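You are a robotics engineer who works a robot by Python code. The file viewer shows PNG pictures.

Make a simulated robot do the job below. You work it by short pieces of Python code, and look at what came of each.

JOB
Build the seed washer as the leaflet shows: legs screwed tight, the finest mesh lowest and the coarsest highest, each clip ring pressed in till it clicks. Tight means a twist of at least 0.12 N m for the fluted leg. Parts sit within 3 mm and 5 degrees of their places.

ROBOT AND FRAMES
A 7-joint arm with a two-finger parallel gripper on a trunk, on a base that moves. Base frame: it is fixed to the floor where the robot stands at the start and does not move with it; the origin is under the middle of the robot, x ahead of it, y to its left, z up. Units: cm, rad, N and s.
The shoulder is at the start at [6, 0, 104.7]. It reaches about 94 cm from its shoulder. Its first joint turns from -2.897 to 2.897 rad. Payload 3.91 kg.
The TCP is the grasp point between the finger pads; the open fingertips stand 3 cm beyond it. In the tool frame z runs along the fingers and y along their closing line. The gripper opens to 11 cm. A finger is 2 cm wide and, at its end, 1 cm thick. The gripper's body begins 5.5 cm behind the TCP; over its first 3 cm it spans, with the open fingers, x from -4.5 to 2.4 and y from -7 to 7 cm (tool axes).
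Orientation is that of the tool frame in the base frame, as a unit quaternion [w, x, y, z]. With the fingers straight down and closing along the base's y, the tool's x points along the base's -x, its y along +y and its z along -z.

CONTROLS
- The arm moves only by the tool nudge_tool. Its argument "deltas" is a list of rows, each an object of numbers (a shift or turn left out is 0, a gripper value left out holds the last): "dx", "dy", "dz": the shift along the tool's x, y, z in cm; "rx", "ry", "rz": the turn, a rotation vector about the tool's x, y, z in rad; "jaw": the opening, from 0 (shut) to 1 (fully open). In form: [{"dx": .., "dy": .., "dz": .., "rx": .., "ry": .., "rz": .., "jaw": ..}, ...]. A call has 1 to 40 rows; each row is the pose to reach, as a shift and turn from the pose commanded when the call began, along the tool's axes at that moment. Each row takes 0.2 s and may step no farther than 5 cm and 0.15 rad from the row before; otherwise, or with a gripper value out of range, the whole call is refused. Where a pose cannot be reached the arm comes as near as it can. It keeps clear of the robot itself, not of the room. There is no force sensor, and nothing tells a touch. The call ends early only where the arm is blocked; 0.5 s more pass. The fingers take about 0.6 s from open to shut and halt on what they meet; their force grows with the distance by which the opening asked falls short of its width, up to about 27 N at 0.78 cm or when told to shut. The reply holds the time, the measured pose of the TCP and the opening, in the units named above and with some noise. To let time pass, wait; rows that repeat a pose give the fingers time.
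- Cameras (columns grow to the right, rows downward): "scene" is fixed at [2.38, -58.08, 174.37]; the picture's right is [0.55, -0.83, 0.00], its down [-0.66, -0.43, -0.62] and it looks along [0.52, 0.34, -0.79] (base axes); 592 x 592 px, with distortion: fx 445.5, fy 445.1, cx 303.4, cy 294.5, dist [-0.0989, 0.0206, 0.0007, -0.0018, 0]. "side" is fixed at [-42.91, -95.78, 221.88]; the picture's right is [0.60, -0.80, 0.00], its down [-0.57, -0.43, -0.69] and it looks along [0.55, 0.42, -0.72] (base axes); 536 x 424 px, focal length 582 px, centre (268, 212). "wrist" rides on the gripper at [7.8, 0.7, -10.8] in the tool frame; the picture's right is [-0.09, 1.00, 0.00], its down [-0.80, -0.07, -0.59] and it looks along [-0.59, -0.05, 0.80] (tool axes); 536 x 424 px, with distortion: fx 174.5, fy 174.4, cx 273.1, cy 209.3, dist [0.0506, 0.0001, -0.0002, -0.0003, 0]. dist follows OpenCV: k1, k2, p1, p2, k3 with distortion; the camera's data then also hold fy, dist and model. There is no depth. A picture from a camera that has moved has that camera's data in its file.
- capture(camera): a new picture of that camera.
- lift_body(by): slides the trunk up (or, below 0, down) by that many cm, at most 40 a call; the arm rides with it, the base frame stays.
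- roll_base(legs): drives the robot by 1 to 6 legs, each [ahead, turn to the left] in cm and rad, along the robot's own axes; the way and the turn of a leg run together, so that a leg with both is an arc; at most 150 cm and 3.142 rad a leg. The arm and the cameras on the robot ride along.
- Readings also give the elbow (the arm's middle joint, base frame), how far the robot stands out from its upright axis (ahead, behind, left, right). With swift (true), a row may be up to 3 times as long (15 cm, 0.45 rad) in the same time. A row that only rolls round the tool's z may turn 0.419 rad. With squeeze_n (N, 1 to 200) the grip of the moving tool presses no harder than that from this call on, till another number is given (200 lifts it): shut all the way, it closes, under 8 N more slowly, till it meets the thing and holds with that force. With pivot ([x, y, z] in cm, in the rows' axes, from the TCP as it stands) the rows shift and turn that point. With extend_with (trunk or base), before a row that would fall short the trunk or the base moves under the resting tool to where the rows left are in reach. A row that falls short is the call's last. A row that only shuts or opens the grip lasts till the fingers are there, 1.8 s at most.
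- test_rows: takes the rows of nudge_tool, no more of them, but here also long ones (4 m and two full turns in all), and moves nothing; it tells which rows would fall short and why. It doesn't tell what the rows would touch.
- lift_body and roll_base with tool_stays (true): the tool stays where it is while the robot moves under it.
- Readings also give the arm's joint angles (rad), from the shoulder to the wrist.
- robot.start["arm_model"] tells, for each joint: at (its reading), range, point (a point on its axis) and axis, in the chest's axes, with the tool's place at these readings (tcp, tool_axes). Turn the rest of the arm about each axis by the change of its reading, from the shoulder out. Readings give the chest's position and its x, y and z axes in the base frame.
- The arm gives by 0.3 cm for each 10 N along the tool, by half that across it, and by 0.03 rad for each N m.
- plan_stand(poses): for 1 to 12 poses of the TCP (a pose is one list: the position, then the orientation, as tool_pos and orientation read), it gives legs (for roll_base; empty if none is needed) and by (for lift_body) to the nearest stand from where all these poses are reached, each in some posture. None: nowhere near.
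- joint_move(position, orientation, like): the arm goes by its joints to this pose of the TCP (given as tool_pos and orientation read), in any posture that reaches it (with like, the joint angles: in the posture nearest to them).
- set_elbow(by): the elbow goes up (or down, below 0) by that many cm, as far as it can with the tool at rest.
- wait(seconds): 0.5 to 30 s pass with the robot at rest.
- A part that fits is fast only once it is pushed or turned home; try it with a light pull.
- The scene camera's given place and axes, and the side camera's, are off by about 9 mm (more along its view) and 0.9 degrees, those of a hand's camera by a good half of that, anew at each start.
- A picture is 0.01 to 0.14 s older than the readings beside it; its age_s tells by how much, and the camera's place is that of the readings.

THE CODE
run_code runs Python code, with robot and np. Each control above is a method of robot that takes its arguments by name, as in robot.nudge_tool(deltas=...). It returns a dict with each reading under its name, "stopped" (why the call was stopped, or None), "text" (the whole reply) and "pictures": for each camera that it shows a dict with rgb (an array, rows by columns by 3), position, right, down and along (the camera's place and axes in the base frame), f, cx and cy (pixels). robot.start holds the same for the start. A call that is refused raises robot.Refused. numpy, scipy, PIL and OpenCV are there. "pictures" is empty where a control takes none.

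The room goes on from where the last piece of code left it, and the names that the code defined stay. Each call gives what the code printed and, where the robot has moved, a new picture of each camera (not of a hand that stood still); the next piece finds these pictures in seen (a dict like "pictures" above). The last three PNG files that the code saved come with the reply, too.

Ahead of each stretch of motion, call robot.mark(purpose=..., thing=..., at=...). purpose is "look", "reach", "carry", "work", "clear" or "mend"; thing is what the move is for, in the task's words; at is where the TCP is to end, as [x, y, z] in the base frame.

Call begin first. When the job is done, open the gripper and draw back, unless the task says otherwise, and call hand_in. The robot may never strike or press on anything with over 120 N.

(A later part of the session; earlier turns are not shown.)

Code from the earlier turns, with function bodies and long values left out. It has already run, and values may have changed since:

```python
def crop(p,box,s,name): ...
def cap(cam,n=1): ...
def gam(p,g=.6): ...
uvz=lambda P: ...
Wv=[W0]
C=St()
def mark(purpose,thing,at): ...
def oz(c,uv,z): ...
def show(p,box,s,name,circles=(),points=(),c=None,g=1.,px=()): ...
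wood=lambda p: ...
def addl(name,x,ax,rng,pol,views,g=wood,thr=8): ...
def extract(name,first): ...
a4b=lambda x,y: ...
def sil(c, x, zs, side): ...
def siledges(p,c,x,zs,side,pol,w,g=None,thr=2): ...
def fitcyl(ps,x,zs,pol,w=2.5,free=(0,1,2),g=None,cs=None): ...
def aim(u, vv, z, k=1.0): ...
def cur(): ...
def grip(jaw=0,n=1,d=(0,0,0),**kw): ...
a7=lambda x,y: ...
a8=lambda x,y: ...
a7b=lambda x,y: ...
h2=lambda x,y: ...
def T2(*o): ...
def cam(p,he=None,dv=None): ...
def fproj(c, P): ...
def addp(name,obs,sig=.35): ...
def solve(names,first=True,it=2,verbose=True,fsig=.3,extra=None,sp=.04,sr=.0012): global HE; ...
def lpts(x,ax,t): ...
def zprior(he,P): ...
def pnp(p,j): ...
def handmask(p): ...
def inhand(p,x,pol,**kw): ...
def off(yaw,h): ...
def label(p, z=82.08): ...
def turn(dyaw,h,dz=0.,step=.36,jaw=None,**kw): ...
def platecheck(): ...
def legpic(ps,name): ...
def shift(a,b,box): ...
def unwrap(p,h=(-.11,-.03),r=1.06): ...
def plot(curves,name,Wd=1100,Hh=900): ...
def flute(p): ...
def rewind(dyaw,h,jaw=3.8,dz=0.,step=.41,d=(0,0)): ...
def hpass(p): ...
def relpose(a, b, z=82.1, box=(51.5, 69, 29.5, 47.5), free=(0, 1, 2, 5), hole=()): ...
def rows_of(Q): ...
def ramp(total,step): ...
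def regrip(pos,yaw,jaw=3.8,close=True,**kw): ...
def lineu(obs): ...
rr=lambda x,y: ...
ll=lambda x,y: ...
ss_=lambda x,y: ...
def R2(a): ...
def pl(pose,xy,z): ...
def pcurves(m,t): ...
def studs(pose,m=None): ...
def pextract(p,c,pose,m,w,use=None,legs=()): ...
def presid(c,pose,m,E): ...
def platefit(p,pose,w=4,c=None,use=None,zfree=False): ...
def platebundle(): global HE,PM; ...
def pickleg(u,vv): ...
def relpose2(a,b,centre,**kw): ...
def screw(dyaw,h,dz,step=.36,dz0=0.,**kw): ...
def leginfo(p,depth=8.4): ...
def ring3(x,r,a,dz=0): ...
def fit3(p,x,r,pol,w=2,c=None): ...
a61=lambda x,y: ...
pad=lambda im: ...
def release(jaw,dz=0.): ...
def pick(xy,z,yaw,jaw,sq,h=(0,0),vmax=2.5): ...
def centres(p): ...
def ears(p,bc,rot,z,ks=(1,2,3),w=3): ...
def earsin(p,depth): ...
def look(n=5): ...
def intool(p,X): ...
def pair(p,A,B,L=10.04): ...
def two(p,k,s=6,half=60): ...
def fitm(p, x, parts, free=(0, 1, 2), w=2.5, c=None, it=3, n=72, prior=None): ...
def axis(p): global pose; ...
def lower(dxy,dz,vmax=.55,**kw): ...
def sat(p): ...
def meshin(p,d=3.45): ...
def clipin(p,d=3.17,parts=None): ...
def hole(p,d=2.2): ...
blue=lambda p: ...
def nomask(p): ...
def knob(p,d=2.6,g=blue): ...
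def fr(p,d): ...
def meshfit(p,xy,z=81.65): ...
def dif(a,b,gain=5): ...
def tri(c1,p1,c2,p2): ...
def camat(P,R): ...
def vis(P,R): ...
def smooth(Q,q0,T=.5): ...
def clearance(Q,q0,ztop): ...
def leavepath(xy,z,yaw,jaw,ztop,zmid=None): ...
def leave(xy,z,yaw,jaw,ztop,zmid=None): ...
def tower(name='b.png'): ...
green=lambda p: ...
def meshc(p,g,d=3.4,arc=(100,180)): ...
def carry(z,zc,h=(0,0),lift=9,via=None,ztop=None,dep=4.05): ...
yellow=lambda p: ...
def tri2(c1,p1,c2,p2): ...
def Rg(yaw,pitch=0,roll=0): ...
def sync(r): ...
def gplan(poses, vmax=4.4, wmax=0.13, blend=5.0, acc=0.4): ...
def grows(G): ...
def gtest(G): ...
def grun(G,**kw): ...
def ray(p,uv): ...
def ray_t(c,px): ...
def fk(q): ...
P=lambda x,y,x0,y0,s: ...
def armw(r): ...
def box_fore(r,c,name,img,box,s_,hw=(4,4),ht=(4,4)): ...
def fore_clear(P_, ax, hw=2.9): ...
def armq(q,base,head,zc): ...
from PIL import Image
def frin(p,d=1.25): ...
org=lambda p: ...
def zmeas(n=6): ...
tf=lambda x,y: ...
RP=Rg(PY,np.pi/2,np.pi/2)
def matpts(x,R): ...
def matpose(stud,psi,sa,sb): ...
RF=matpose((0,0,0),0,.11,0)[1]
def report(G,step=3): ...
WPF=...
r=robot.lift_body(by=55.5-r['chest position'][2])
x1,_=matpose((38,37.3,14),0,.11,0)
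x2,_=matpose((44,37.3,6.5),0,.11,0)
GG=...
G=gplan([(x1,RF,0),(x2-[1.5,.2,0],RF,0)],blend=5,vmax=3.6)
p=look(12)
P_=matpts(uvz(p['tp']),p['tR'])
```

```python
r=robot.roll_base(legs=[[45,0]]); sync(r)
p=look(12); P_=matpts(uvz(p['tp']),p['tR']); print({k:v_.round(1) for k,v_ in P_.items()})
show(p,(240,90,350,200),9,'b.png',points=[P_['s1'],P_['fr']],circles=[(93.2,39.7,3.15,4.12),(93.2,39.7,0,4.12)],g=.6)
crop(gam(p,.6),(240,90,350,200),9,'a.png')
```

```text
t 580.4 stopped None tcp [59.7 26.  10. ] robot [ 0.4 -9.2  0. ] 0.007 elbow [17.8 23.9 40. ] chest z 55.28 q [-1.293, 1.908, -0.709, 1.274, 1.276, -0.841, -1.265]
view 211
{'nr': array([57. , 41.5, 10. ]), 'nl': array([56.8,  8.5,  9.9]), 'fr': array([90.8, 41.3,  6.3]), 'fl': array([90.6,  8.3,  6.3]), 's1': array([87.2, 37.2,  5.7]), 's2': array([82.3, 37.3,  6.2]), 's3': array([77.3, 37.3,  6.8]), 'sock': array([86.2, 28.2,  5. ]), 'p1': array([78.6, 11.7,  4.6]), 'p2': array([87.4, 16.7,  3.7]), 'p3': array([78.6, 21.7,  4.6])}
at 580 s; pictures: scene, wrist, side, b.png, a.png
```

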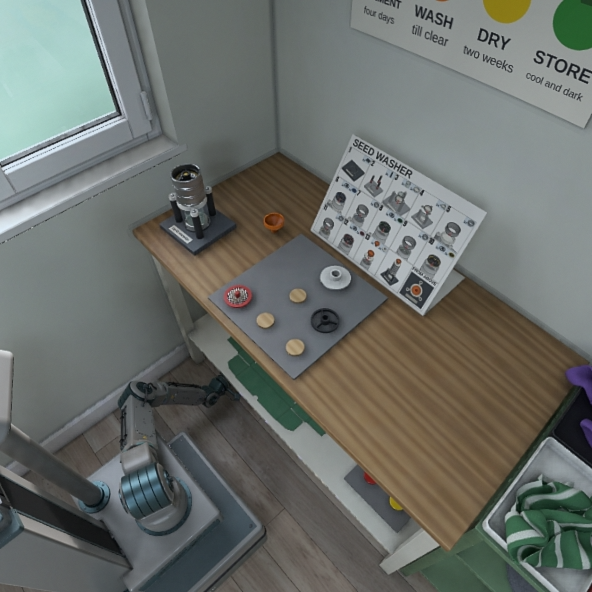

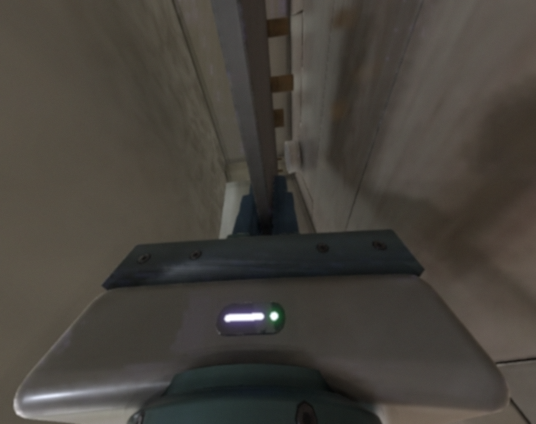

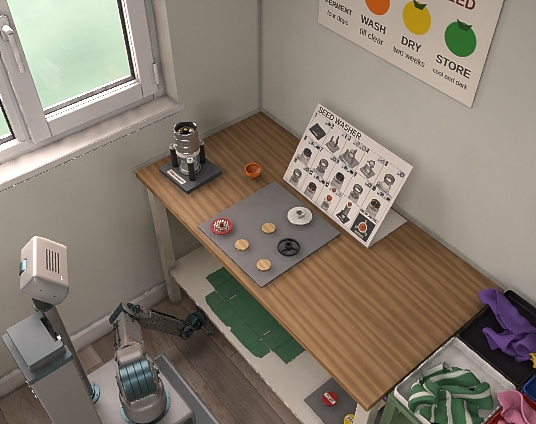

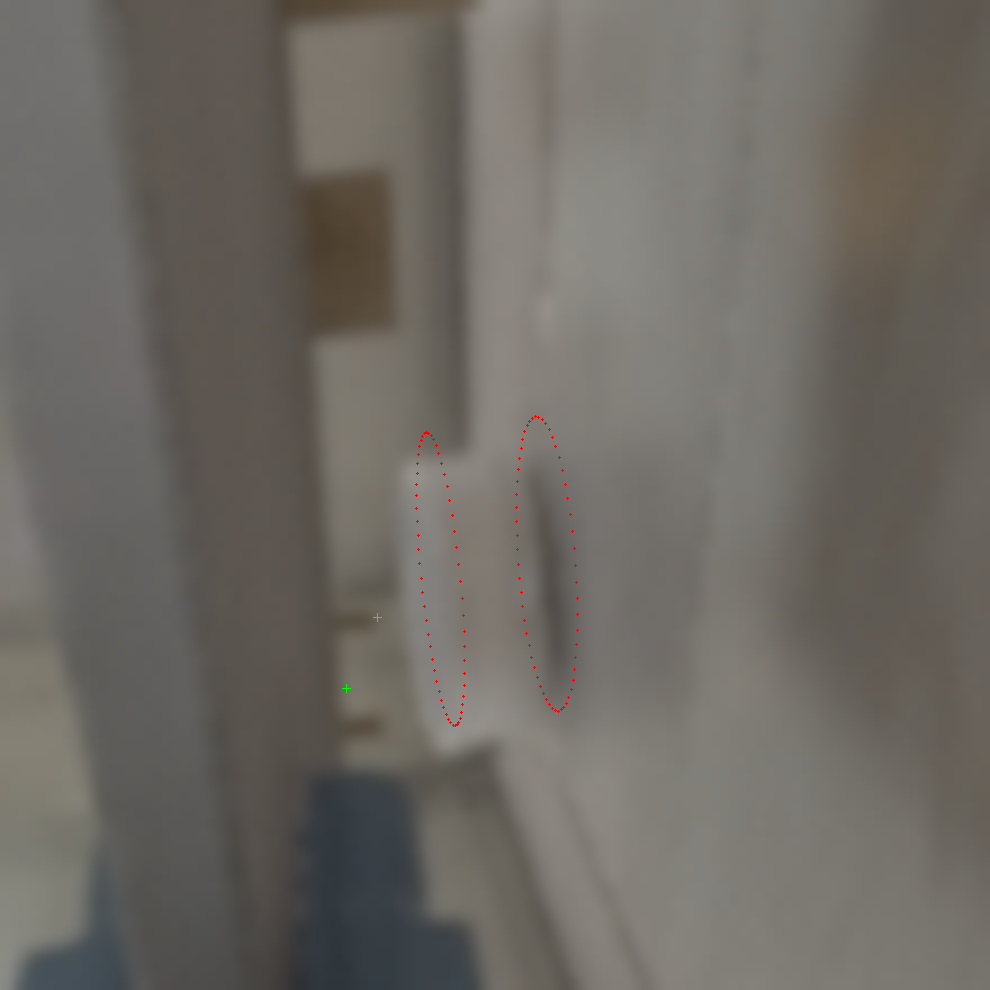

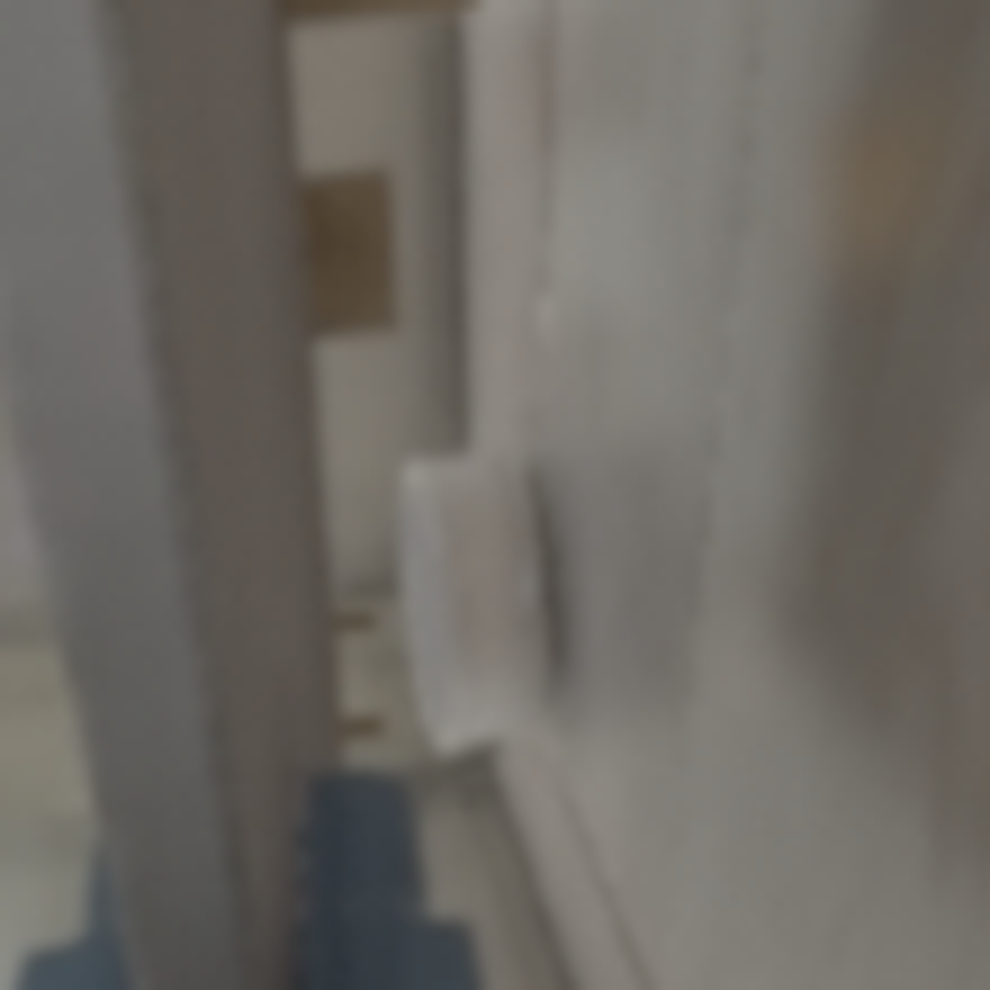

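```python
def framefit(p,eR,eL,top=None,r=4.05):
    c=cam(p); o=uvz(c['position']); d=[]
    for e in (eR,eL):
        X=oz(c,e,2.5)[0]-o; d.append(np.arctan2(X[1],X[0]))
    h=abs(d[1]-d[0])/2; b=(d[0]+d[1])/2; L=r/np.sin(h); return o[:2]+L*np.array([np.cos(b),np.sin(b)]),L,b
q9=lambda X,Y:(240+(X+.5)/9-.5,90+(Y+.5)/9-.5)
p=Wv[211]; g_=p['f32'].mean(2)
for col in (286,287,288,289,290): print(col,np.round(g_[137:146,col],0),np.round(g_[169:178,col],0))
print(framefit(p,q9(440,457),q9(465,746)))
x3,_=matpose((92.8,39.8,5.5),0,.11,0); print(x3,C.m)
C.R=RF
G=gplan([(x3,RF,0)],vmax=1.8); gtest(G); grun(G)
p=look(14); P_=matpts(uvz(p['tp']),p['tR']); print({k:v_.round(1) for k,v_ in P_.items()})
crop(gam(p,.6),(240,100,350,210),9,'a.png')
```

```text
286 [60. 60. 61. 70. 87. 98. 98. 93. 89.] [72. 68. 62. 59. 57. 52. 46. 42. 40.]
287 [56. 57. 58. 68. 83. 92. 93. 90. 89.] [85. 80. 72. 65. 58. 50. 44. 41. 41.]
288 [54. 55. 56. 65. 81. 88. 88. 86. 84.] [88. 88. 87. 82. 68. 53. 44. 42. 42.]
289 [52. 52. 54. 65. 81. 87. 86. 83. 81.] [91. 94. 98. 94. 76. 55. 43. 42. 44.]
290 [47. 48. 53. 66. 81. 87. 85. 82. 80.] [ 95.  98. 100.  93.  73.  50.  41.  41.  44.]
(array([92.448, 40.065]), np.float64(48.18723913616008), np.float64(0.49890356696966603))
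[65.269 28.359  8.943] [59.743 25.955 10.04 ]
6 every row is in reach
t 582.7 stopped None tcp [65.2 28.2  8.9] robot [ 0.4 -9.2  0. ] 0.007 elbow [25.2 20.3 39.5] chest z 55.28 q [-1.051, 1.911, -0.59, 0.969, 1.185, -0.881, -1.511]
err [-0.028 -0.135 -0.003] 0.007 open 0.78
view 212
{'nr': array([62.5, 43.7,  8.9]), 'nl': array([62.3, 10.7,  8.8]), 'fr': array([96.3, 43.5,  5.2]), 'fl': array([96.1, 10.5,  5.2]), 's1': array([92.7, 39.5,  4.6]), 's2': array([87.8, 39.5,  5.1]), 's3': array([82.8, 39.6,  5.7]), 'sock': array([91.7, 30.5,  3.9]), 'p1': array([84.1, 14. ,  3.5]), 'p2': array([92.9, 19. ,  2.6]), 'p3': array([84.1, 24. ,  3.5])}
at 583 s; pictures: scene, wrist, side, a.png
```

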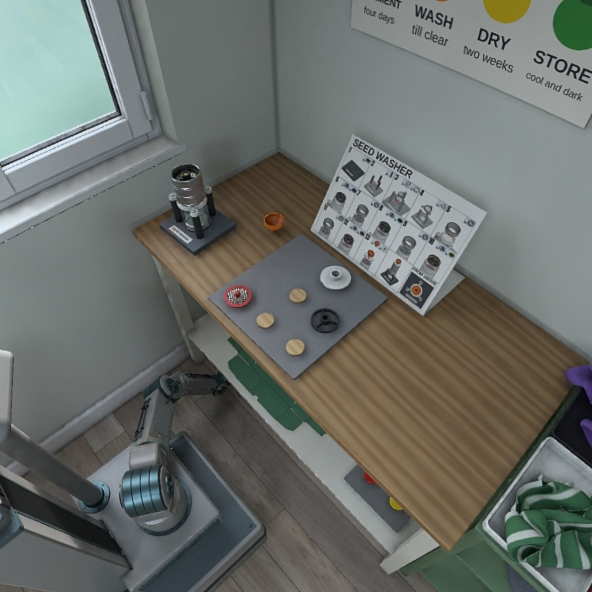

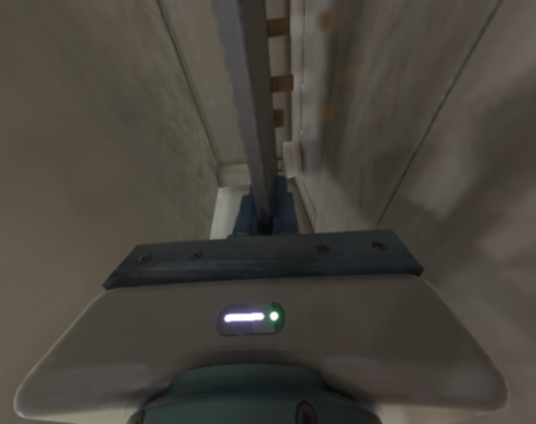

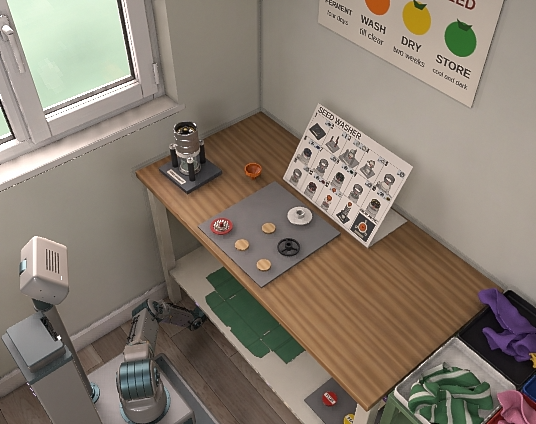

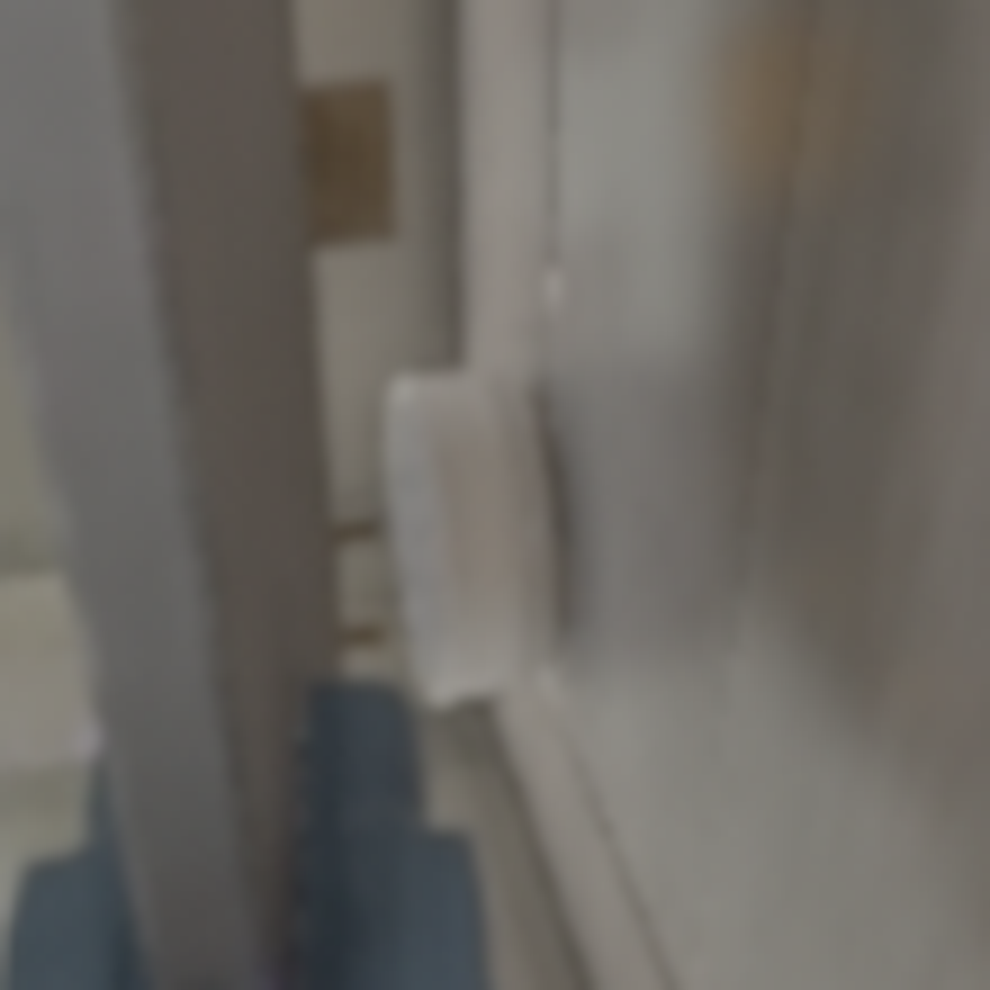

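```python
q9=lambda X,Y:(240+(X+.5)/9-.5,100+(Y+.5)/9-.5)
print(framefit(Wv[212],q9(430,372),q9(460,700)))
x4=x3+[0,.1,-1.5]
G=gplan([(x4,RF,0)],vmax=.6); grun(G)
p=look(14); P_=matpts(uvz(p['tp']),p['tR']); print({k:v_.round(1) for k,v_ in P_.items()})
crop(gam(p,.6),(240,100,350,210),9,'a.png')
```

```text
(array([92.316, 39.924]), np.float64(42.09699440919207), np.float64(0.5124093970447497))
t 584.2 stopped None tcp [65.3 28.4  7.3] robot [ 0.4 -9.2  0. ] 0.007 elbow [25.4 19.1 38.3] chest z 55.28 q [-1.025, 1.955, -0.578, 0.883, 1.21, -0.887, -1.562]
err [-0.012 -0.011 -0.137] 0.007 open 0.78
view 213
{'nr': array([62.5, 44. ,  7.3]), 'nl': array([62.3, 11. ,  7.2]), 'fr': array([96.3, 43.8,  3.6]), 'fl': array([96.1, 10.8,  3.5]), 's1': array([92.8, 39.7,  2.9]), 's2': array([87.8, 39.8,  3.5]), 's3': array([82.8, 39.8,  4. ]), 'sock': array([91.7, 30.7,  2.2]), 'p1': array([84.1, 14.2,  1.8]), 'p2': array([92.9, 19.2,  0.9]), 'p3': array([84.1, 24.2,  1.9])}
at 584 s; pictures: scene, wrist, side, a.png
```

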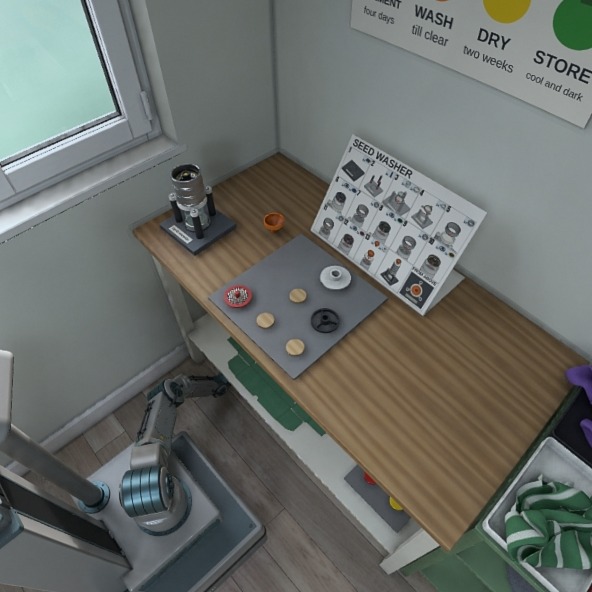

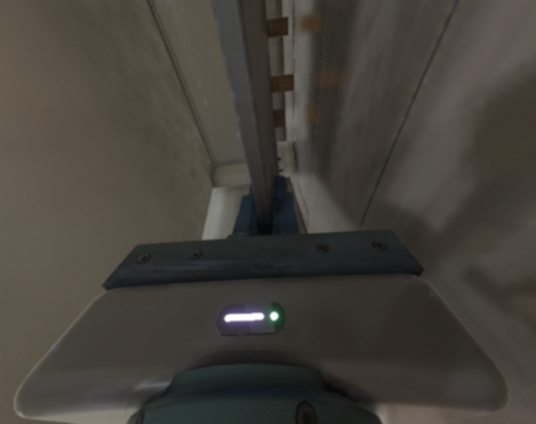

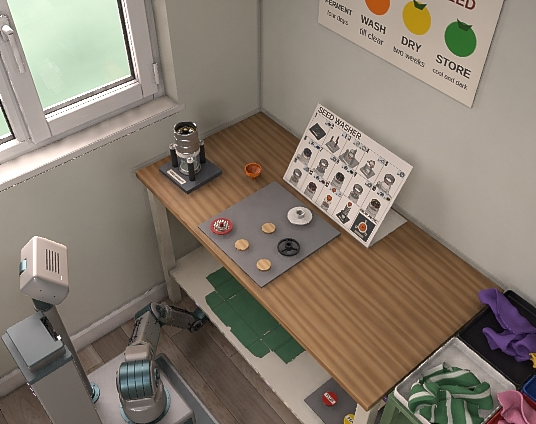

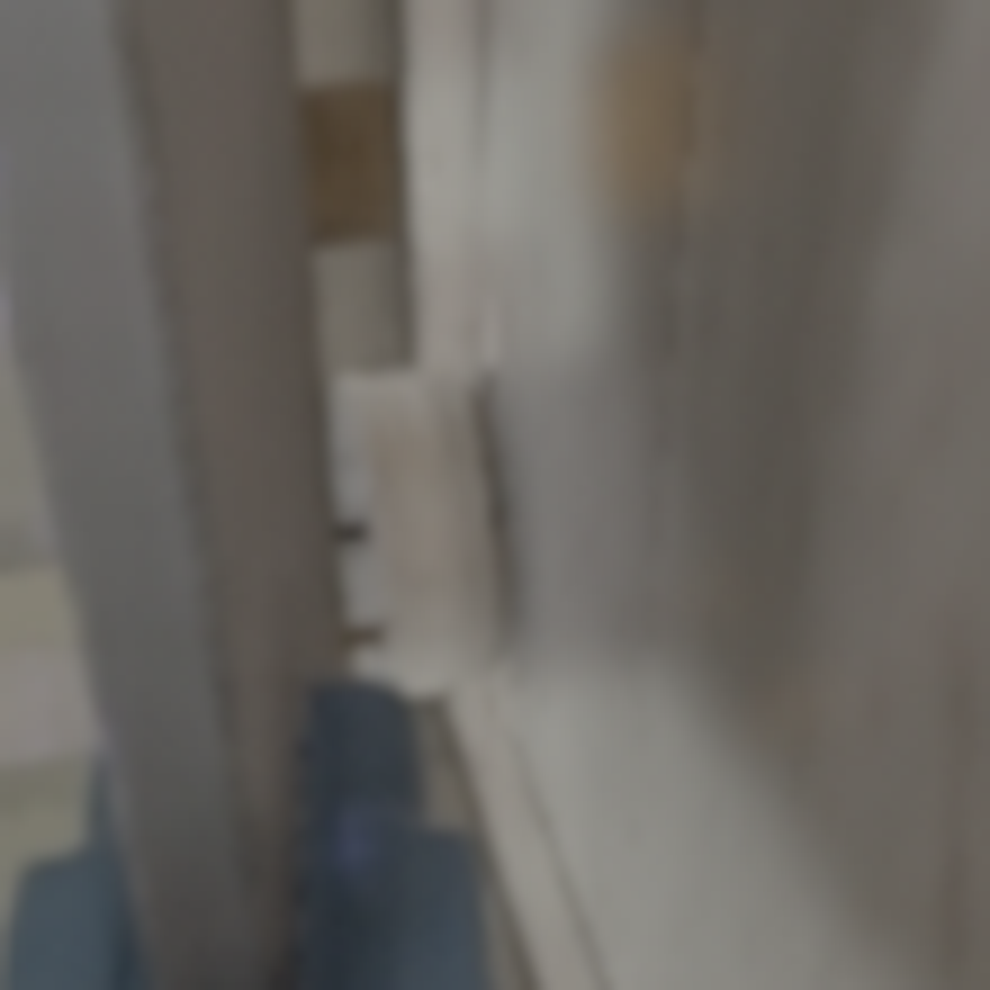

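```python
mark('mend','fallen sieve frame',(54,25.5,7.3))
x5=x4+[-11,-2.4,-.12]
G=gplan([(x4+[-3.5,0,-.12],RF,0),(x5,RF,0)],vmax=1.3,blend=2); gtest(G); grun(G)
p=look(14); P_=matpts(uvz(p['tp']),p['tR']); print({k:v_.round(1) for k,v_ in P_.items()})
crop(gam(p,.6),(240,100,350,210),9,'a.png')
```

```text
11 every row is in reach
t 586.7 stopped None tcp [54.3 26.2  7.2] robot [ 0.4 -9.2  0. ] 0.007 elbow [20.4 23.9 41.9] chest z 55.28 q [-1.197, 1.84, -0.405, 1.304, 1.127, -1.117, -1.368]
err [-0.003  0.096 -0.148] 0.007 open 0.78
view 214
{'nr': array([51.5, 41.7,  7.1]), 'nl': array([51.3,  8.7,  7. ]), 'fr': array([85.3, 41.4,  3.4]), 'fl': array([85.1,  8.4,  3.4]), 's1': array([81.8, 37.4,  2.8]), 's2': array([76.8, 37.4,  3.3]), 's3': array([71.8, 37.5,  3.9]), 'sock': array([80.7, 28.4,  2.1]), 'p1': array([73.1, 11.9,  1.7]), 'p2': array([81.9, 16.9,  0.8]), 'p3': array([73.2, 21.9,  1.7])}
at 587 s; pictures: scene, wrist, side, a.png
```

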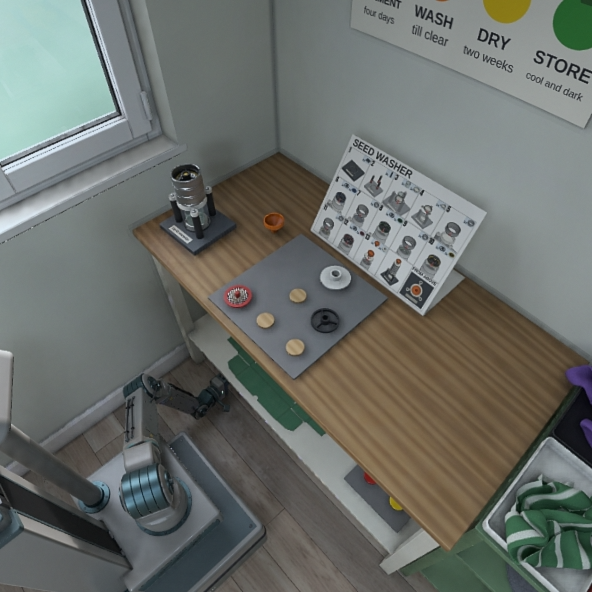

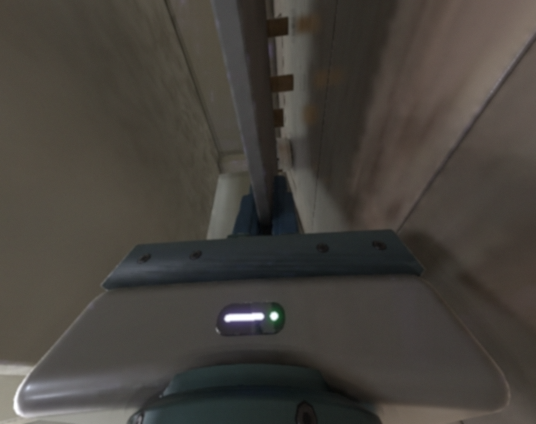

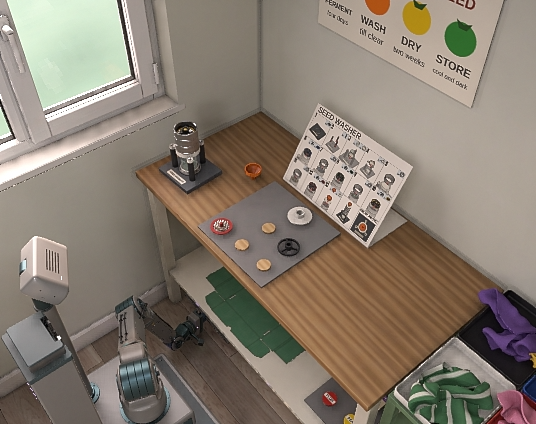

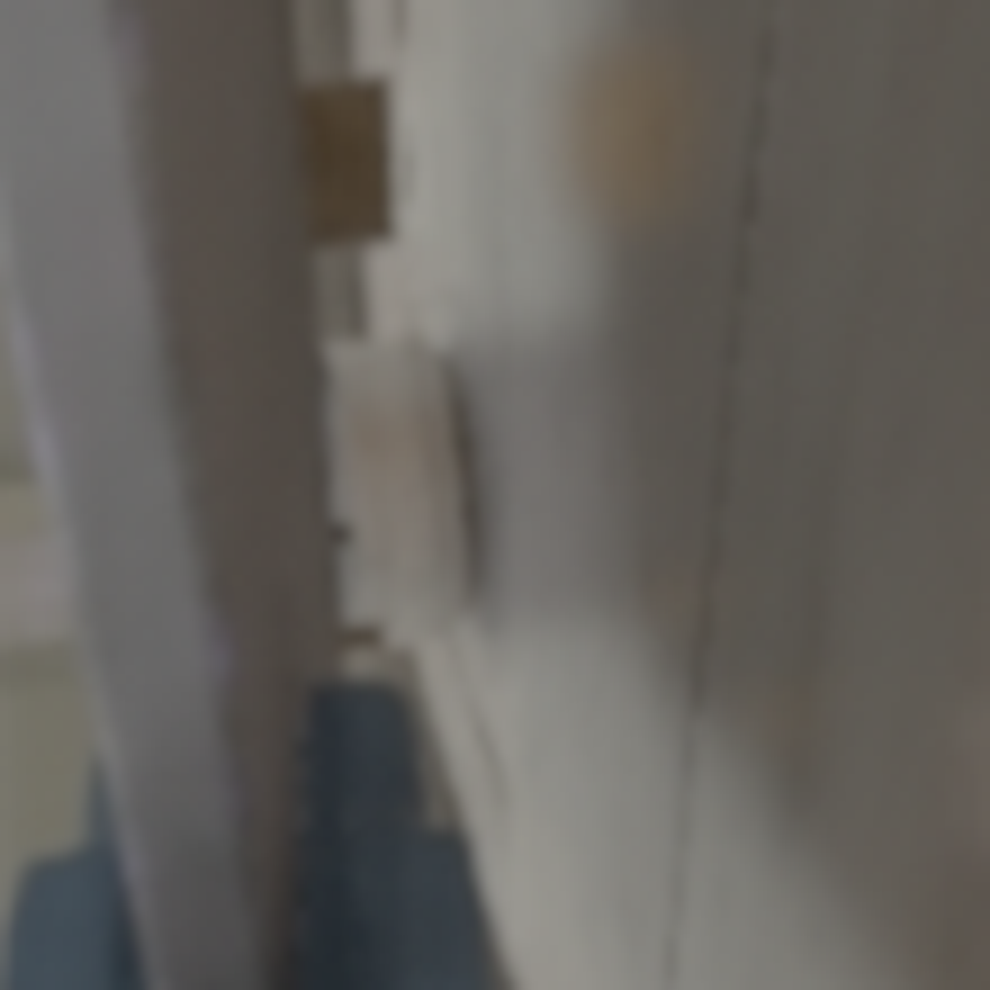

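```python
print(framefit(Wv[214],q9(350,340),q9(395,648)))
mark('mend','fallen sieve frame',(4.3,26,7.2))
r=robot.roll_base(legs=[[-50,0]]); sync(r)
p=look(14); P_=matpts(uvz(p['tp']),p['tR']); print({k:v_.round(1) for k,v_ in P_.items()})
crop(gam(p,.6),(240,100,350,210),9,'a.png')
s2=cap('scene',8); crop(gam(s2,.6),(90,320,250,480),6,'b.png')
```

```text
(array([84.847, 38.235]), np.float64(45.363369987287264), np.float64(0.48162297677357635))
t 589.5 stopped None tcp [ 4.4 25.6  7.2] robot [-50.   -9.1   0. ] 0.004 elbow [-29.3  23.6  42. ] chest z 55.31 q [-1.196, 1.838, -0.405, 1.304, 1.127, -1.117, -1.368]
view 215
{'nr': array([ 1.7, 41.2,  7.2]), 'nl': array([1.4, 8.2, 7.1]), 'fr': array([35.5, 40.8,  3.5]), 'fl': array([35.2,  7.8,  3.4]), 's1': array([31.9, 36.8,  2.9]), 's2': array([27. , 36.9,  3.4]), 's3': array([21.9, 36.9,  4. ]), 'sock': array([30.8, 27.8,  2.2]), 'p1': array([23.1, 11.3,  1.7]), 'p2': array([31.9, 16.3,  0.8]), 'p3': array([23.3, 21.3,  1.8])}
at 590 s; pictures: scene, wrist, side, a.png, b.png
```

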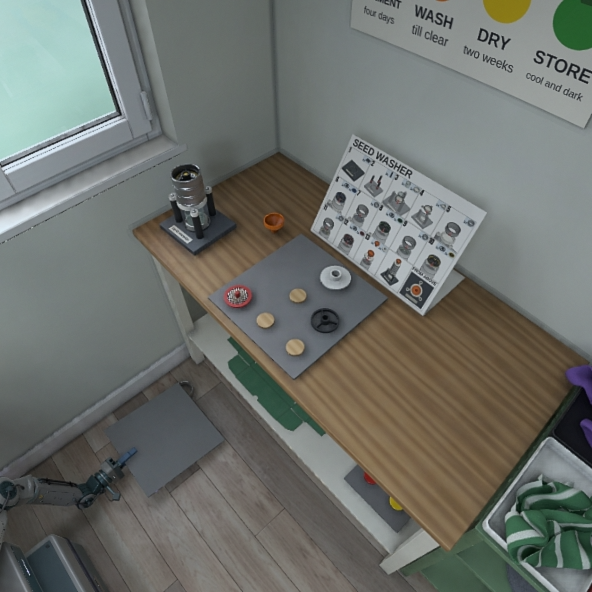

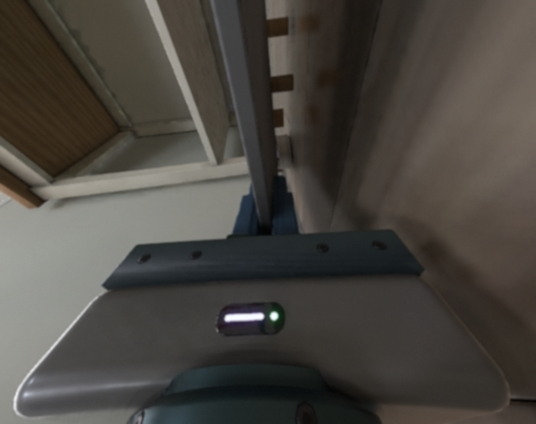

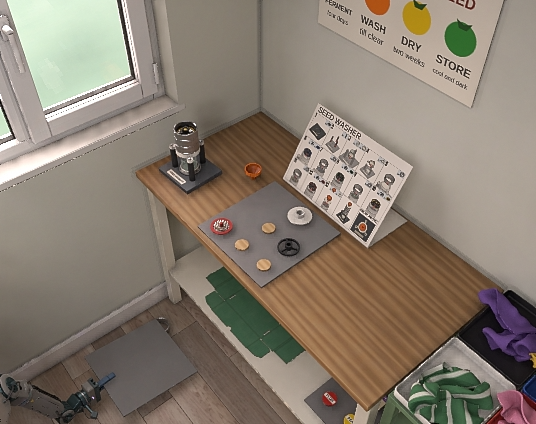

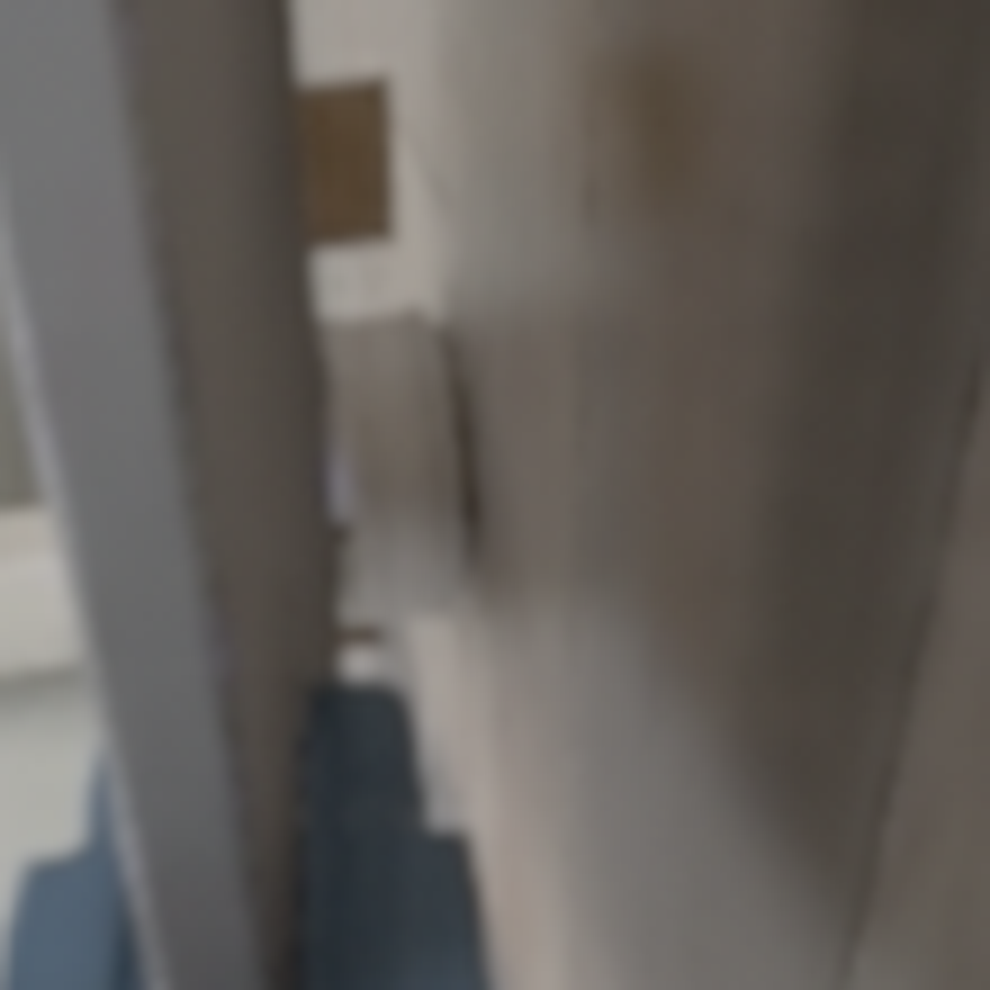

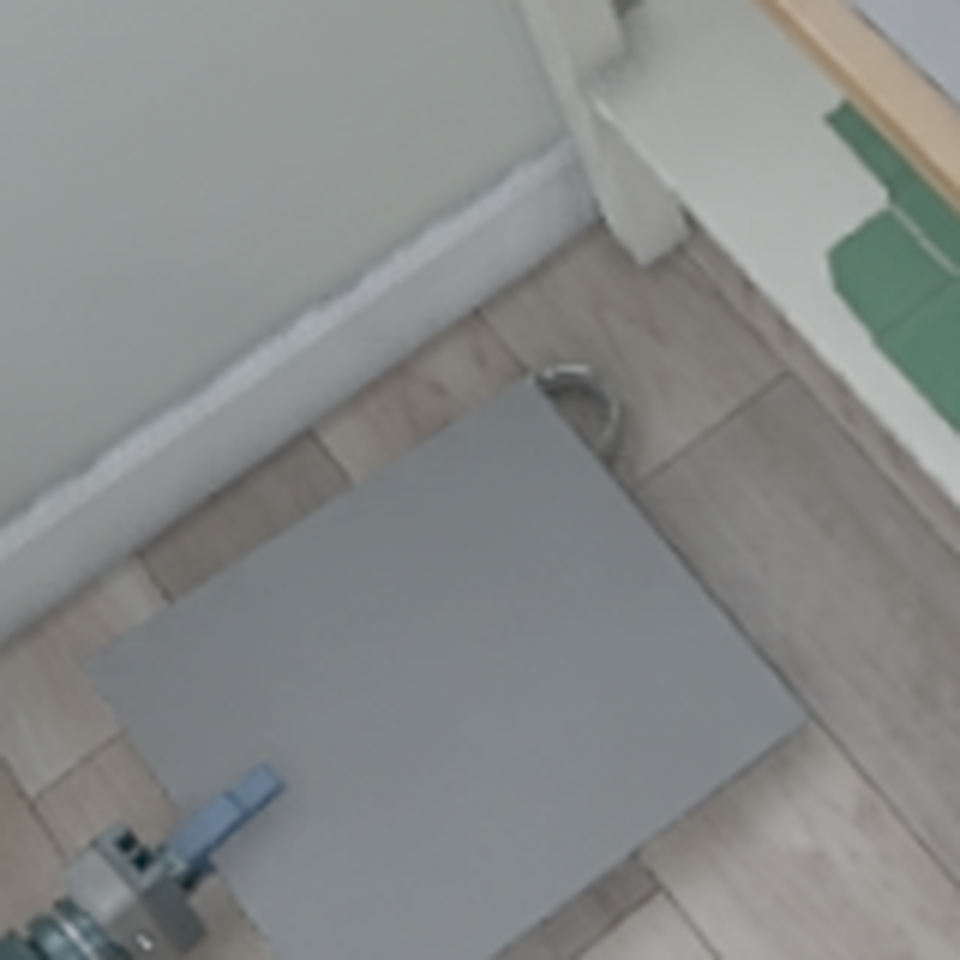

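```python
mark('mend','mat, back to its place',(40.3,-41.2,80.3))
C.R=RF; x=C.m.copy()
G=gplan([(x+[.8,0,.3],RF,0),(x+[.9,0,6],RF,0),((-1,24,35),RF,0)],vmax=3.6,blend=[.4,3]); gtest(G); grun(G)
s2=cap('scene',10); d2=cap('side',10)
a=np.array(crop(gam(s2,.6),(155,355,215,415),10,'t.png')); b=np.array(crop(gam(d2,.6),(135,297,195,357),10,'t.png')); Image.fromarray(np.hstack([a,b])).save('a.png')
r=robot.lift_body(by=40); sync(r)
r=robot.lift_body(by=112.6-r['chest position'][2]); sync(r); C.R=RF
WPB=[((0,8,94),Rg(.05,.5,-np.pi/2*.9),0),((1.3,-8,94),Rg(0,.35,0),0),((1.3,-24,94),Rg(0,.5,np.pi/2*.9),0),((1,-40,89),Rg(-.1,1.45,np.pi/2),0),((15,-41.5,86),RP,0)]
G=gplan(WPB,blend=6,vmax=4.1,wmax=.147); print(report(G,5)); gtest(G)
```

```text
10 every row is in reach
t 592.0 stopped None tcp [-1.1 23.8 34.7] robot [-50.   -9.1   0. ] 0.004 elbow [-36.6  25.9  68.2] chest z 55.31 q [-1.414, 1.138, -0.518, 2.129, 0.944, -1.105, -1.234]
err [-0.053 -0.169 -0.303] 0.011 open 0.78
t 598.6 stopped None tcp [-1.2 23.9 74.5] robot [-50.   -9.1   0. ] 0.004 elbow [-36.5  25.7 108.2] chest z 95.09 q [-1.41, 1.129, -0.517, 2.133, 0.942, -1.105, -1.237]
t 601.8 stopped None tcp [-1.1 24.  92.2] robot [-50.   -9.1   0. ] 0.004 elbow [-36.6  25.9 126. ] chest z 112.86 q [-1.412, 1.136, -0.518, 2.128, 0.944, -1.107, -1.234]
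0 [-1. 23. 92.] u -4..30 v 5..39 z 84..92 table 15.3
5 [-0. 12. 94.] u -5..22 v -9..27 z 69..96 table 22.7
10 [ 0.  2. 94.] u -11..20 v -15..15 z 63..98 table 23.8
15 [ 1. -6. 94.] u -16..23 v -10..-2 z 60..100 table 21.2
20 [  1. -14.  94.] u -14..23 v -21..-2 z 61..100 table 20.9
25 [  1. -22.  94.] u -6..20 v -37..-1 z 66..97 table 23.9
30 [  1. -33.  91.] u -3..30 v -49..-13 z 76..93 table 14.4
35 [ 10. -41.  87.] u 7..42 v -57..-22 z 86..90 table 5.0
37 [ 15. -42.  86.] u 12..47 v -57..-23 z 86..89 table 4.8
4.728987310919777
38 would fall short: row 33, 34, 35, 36, 37, 38 (row 33: joint 2, 7 at its end (1 is at the shoulder); short by 0.1 cm and 0.122 rad; another posture of the arm reaches the last pose; with extend_with the robot looks for a place from which the rows are in reach)
at 602 s; pictures: scene, wrist, side, t.png, a.png
```

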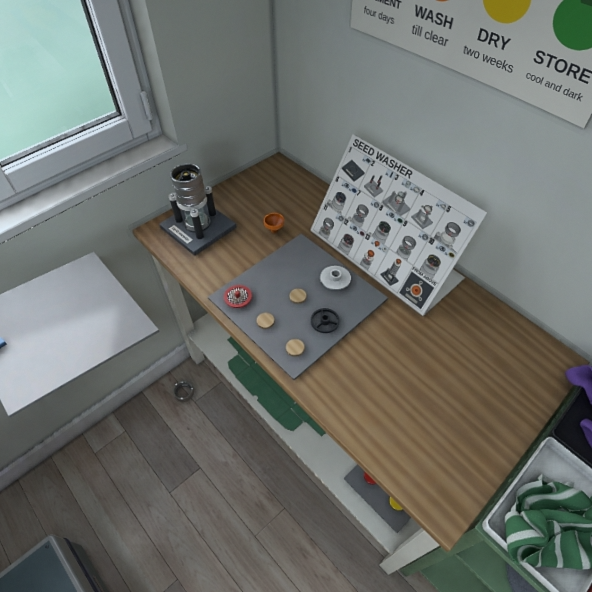

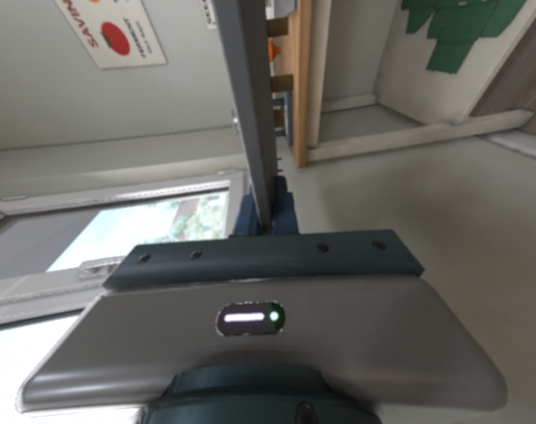

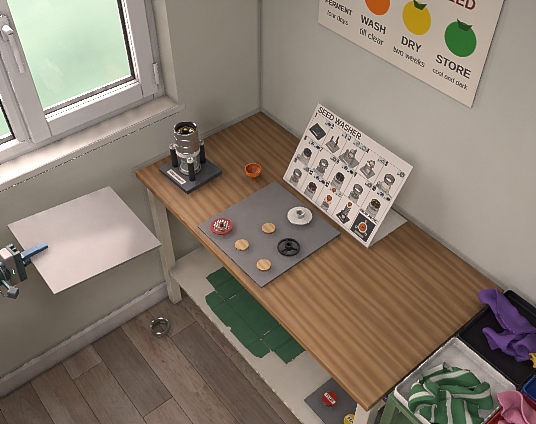

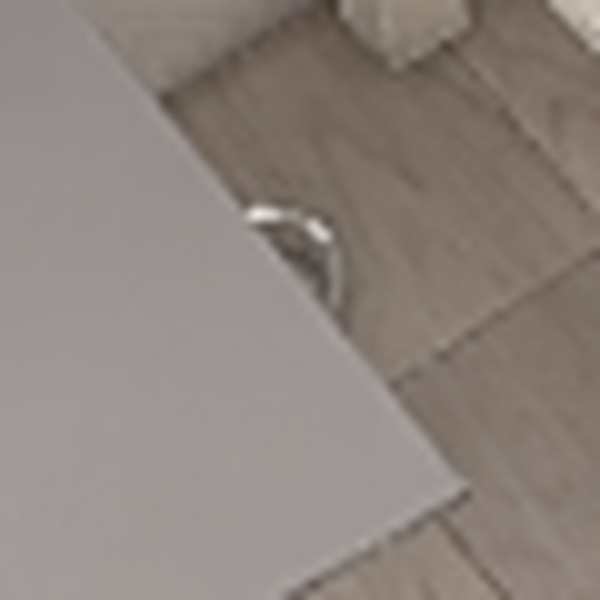

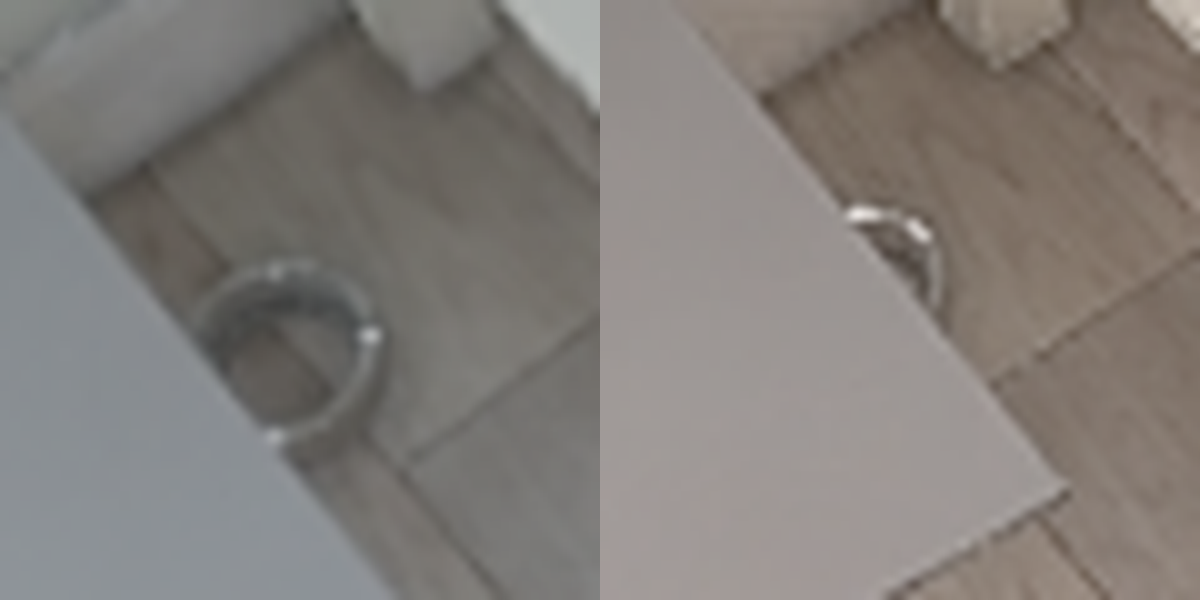

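```python
def tt(W_,**k):
    G=gplan(W_,blend=6,vmax=4.1,wmax=.147); GG=G if len(G)<=40 else G[::-1][::2][::-1]
    print(len(G),robot.test_rows(deltas=grows(GG))['text'][:150]); return G
V1=[((0,8,94),Rg(.05,.5,-np.pi/2*.9),0),((1.3,-12,94),Rg(0,.2,0),0),((1.3,-38,94),Rg(0,.2,np.pi/2*.9),0),((3,-43,89),Rg(-.1,1.45,np.pi/2),0),((15,-41.5,86),RP,0)]
V2=[((0,8,94),Rg(.05,.4,-np.pi/2*.95),0),((0,-20,94),Rg(0,.1,-1),0),((-3,-42,94),Rg(0,.2,np.pi/2*.9),0),((0,-43,89),Rg(-.1,1.45,np.pi/2),0),((15,-41.5,86),RP,0)]
V3=[((4,12,94),Rg(.05,.5,-np.pi/2*.9),0),((10,-8,94),Rg(0,.1,0),0),((8,-36,94),Rg(0,.3,np.pi/2*.9),0),((5,-43,89),Rg(-.1,1.45,np.pi/2),0),((15,-41.5,86),RP,0)]
V4=[((0,8,100),Rg(.05,.3,-np.pi/2*.9),0),((-2,-8,104),Rg(0,0,0),0),((-2,-34,102),Rg(0,.1,np.pi/2*.9),0),((3,-45,90),Rg(-.1,1.45,np.pi/2),0),((15,-41.5,86),RP,0)]
for V_ in (V1,V2,V3,V4): tt(V_)
```

```text
40 would fall short: row 35, 36, 37, 38, 39, 40 (row 35: joint 2, 7 at its end (1 is at the shoulder); short by 0.1 cm and 0.122 rad; another posture of 
44 would fall short: row 19, 20, 21, 22 (row 19: joint 2, 7 at its end (1 is at the shoulder); short by 0.1 cm and 0.14 rad; another posture of the arm r
39 would fall short: row 35, 36, 37, 38, 39 (row 35: joint 2, 7 at its end (1 is at the shoulder); short by 0.2 cm and 0.105 rad; another posture of the 
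42 would fall short: row 19, 20, 21 (row 19: joint 2, 7 at its end (1 is at the shoulder); short by 2.8 cm and 0.419 rad; another posture of the arm reac
at 602 s; pictures: scene, wrist, side
```

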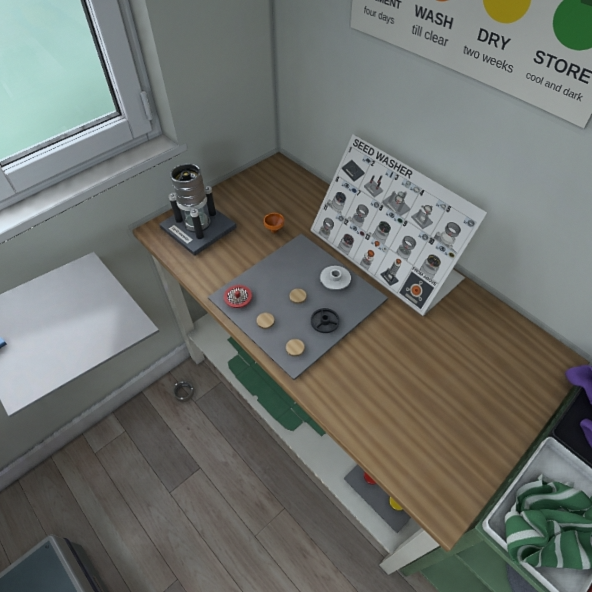

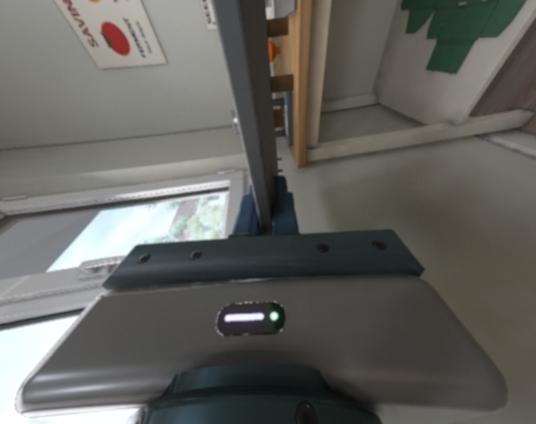

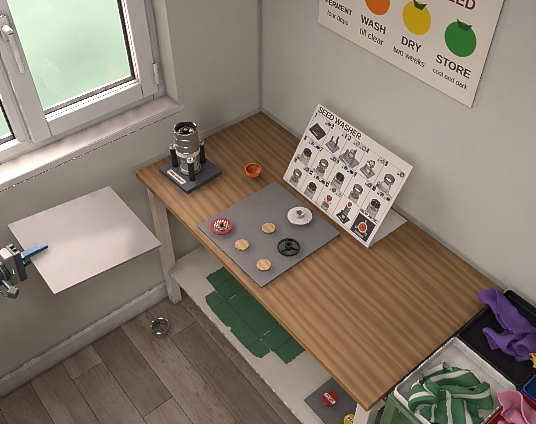

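```python
for pt in (.6,.8,1.0):
  for uu in (-4,1.3,6):
    print(pt,uu,end=' ')
    tt([((uu,10,93),Rg(.15,pt+.1,-np.pi/2*.8),0),((uu,-9,93),Rg(0,pt,0),0),((uu,-28,93),Rg(-.15,pt+.1,np.pi/2*.8),0),((max(uu,3),-41,89),Rg(-.1,1.45,np.pi/2),0),((15,-41.5,86),RP,0)])
```

```text
0.6 -4 35 would fall short: row 15, 16, 17, 18, 19, 20, 31, 32, 33, 34, 35 (row 15: joint 4 at its end (1 is at the shoulder); short by 2.0 cm and 0.14 rad; ano
0.6 1.3 35 would fall short: row 31, 32, 33, 34, 35 (row 31: joint 2, 7 at its end (1 is at the shoulder); short by 0.1 cm and 0.14 rad; another posture of the a
0.6 6 34 would fall short: row 31, 32, 33, 34 (row 31: joint 2, 7 at its end (1 is at the shoulder); short by 0.1 cm and 0.14 rad; another posture of the arm r
0.8 -4 32 would fall short: row 8, 9, 10, 11, 12, 13, 14, 15, 16, 17, 18, 19, 20, 21, 22, 23, 24, 25, 26, 27, 28, 29, 30, 31, 32 (row 8: joint 4 at its end (1 i
0.8 1.3 32 would fall short: row 29, 30, 31, 32 (row 29: joint 2, 7 at its end (1 is at the shoulder); short by 0.2 cm and 0.175 rad; another posture of the arm 
0.8 6 31 would fall short: row 28, 29, 30, 31 (row 28: joint 2, 7 at its end (1 is at the shoulder); short by 0.2 cm and 0.14 rad; another posture of the arm r
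1.0 -4 30 would fall short: row 6, 7, 8, 9, 10, 11, 12, 13, 14, 15, 16, 17, 18, 19, 20, 21, 22, 23, 24, 25, 26, 27, 28, 29, 30 (row 6: joint 4 at its end (1 is 
1.0 1.3 30 would fall short: row 27, 28, 29, 30 (row 27: joint 2, 7 at its end (1 is at the shoulder); short by 0.3 cm and 0.175 rad; another posture of the arm 
1.0 6 30 would fall short: row 27, 28, 29, 30 (row 27: joint 2, 7 at its end (1 is at the shoulder); short by 0.2 cm and 0.14 rad; another posture of the arm r
at 602 s; pictures: scene, wrist, side
```

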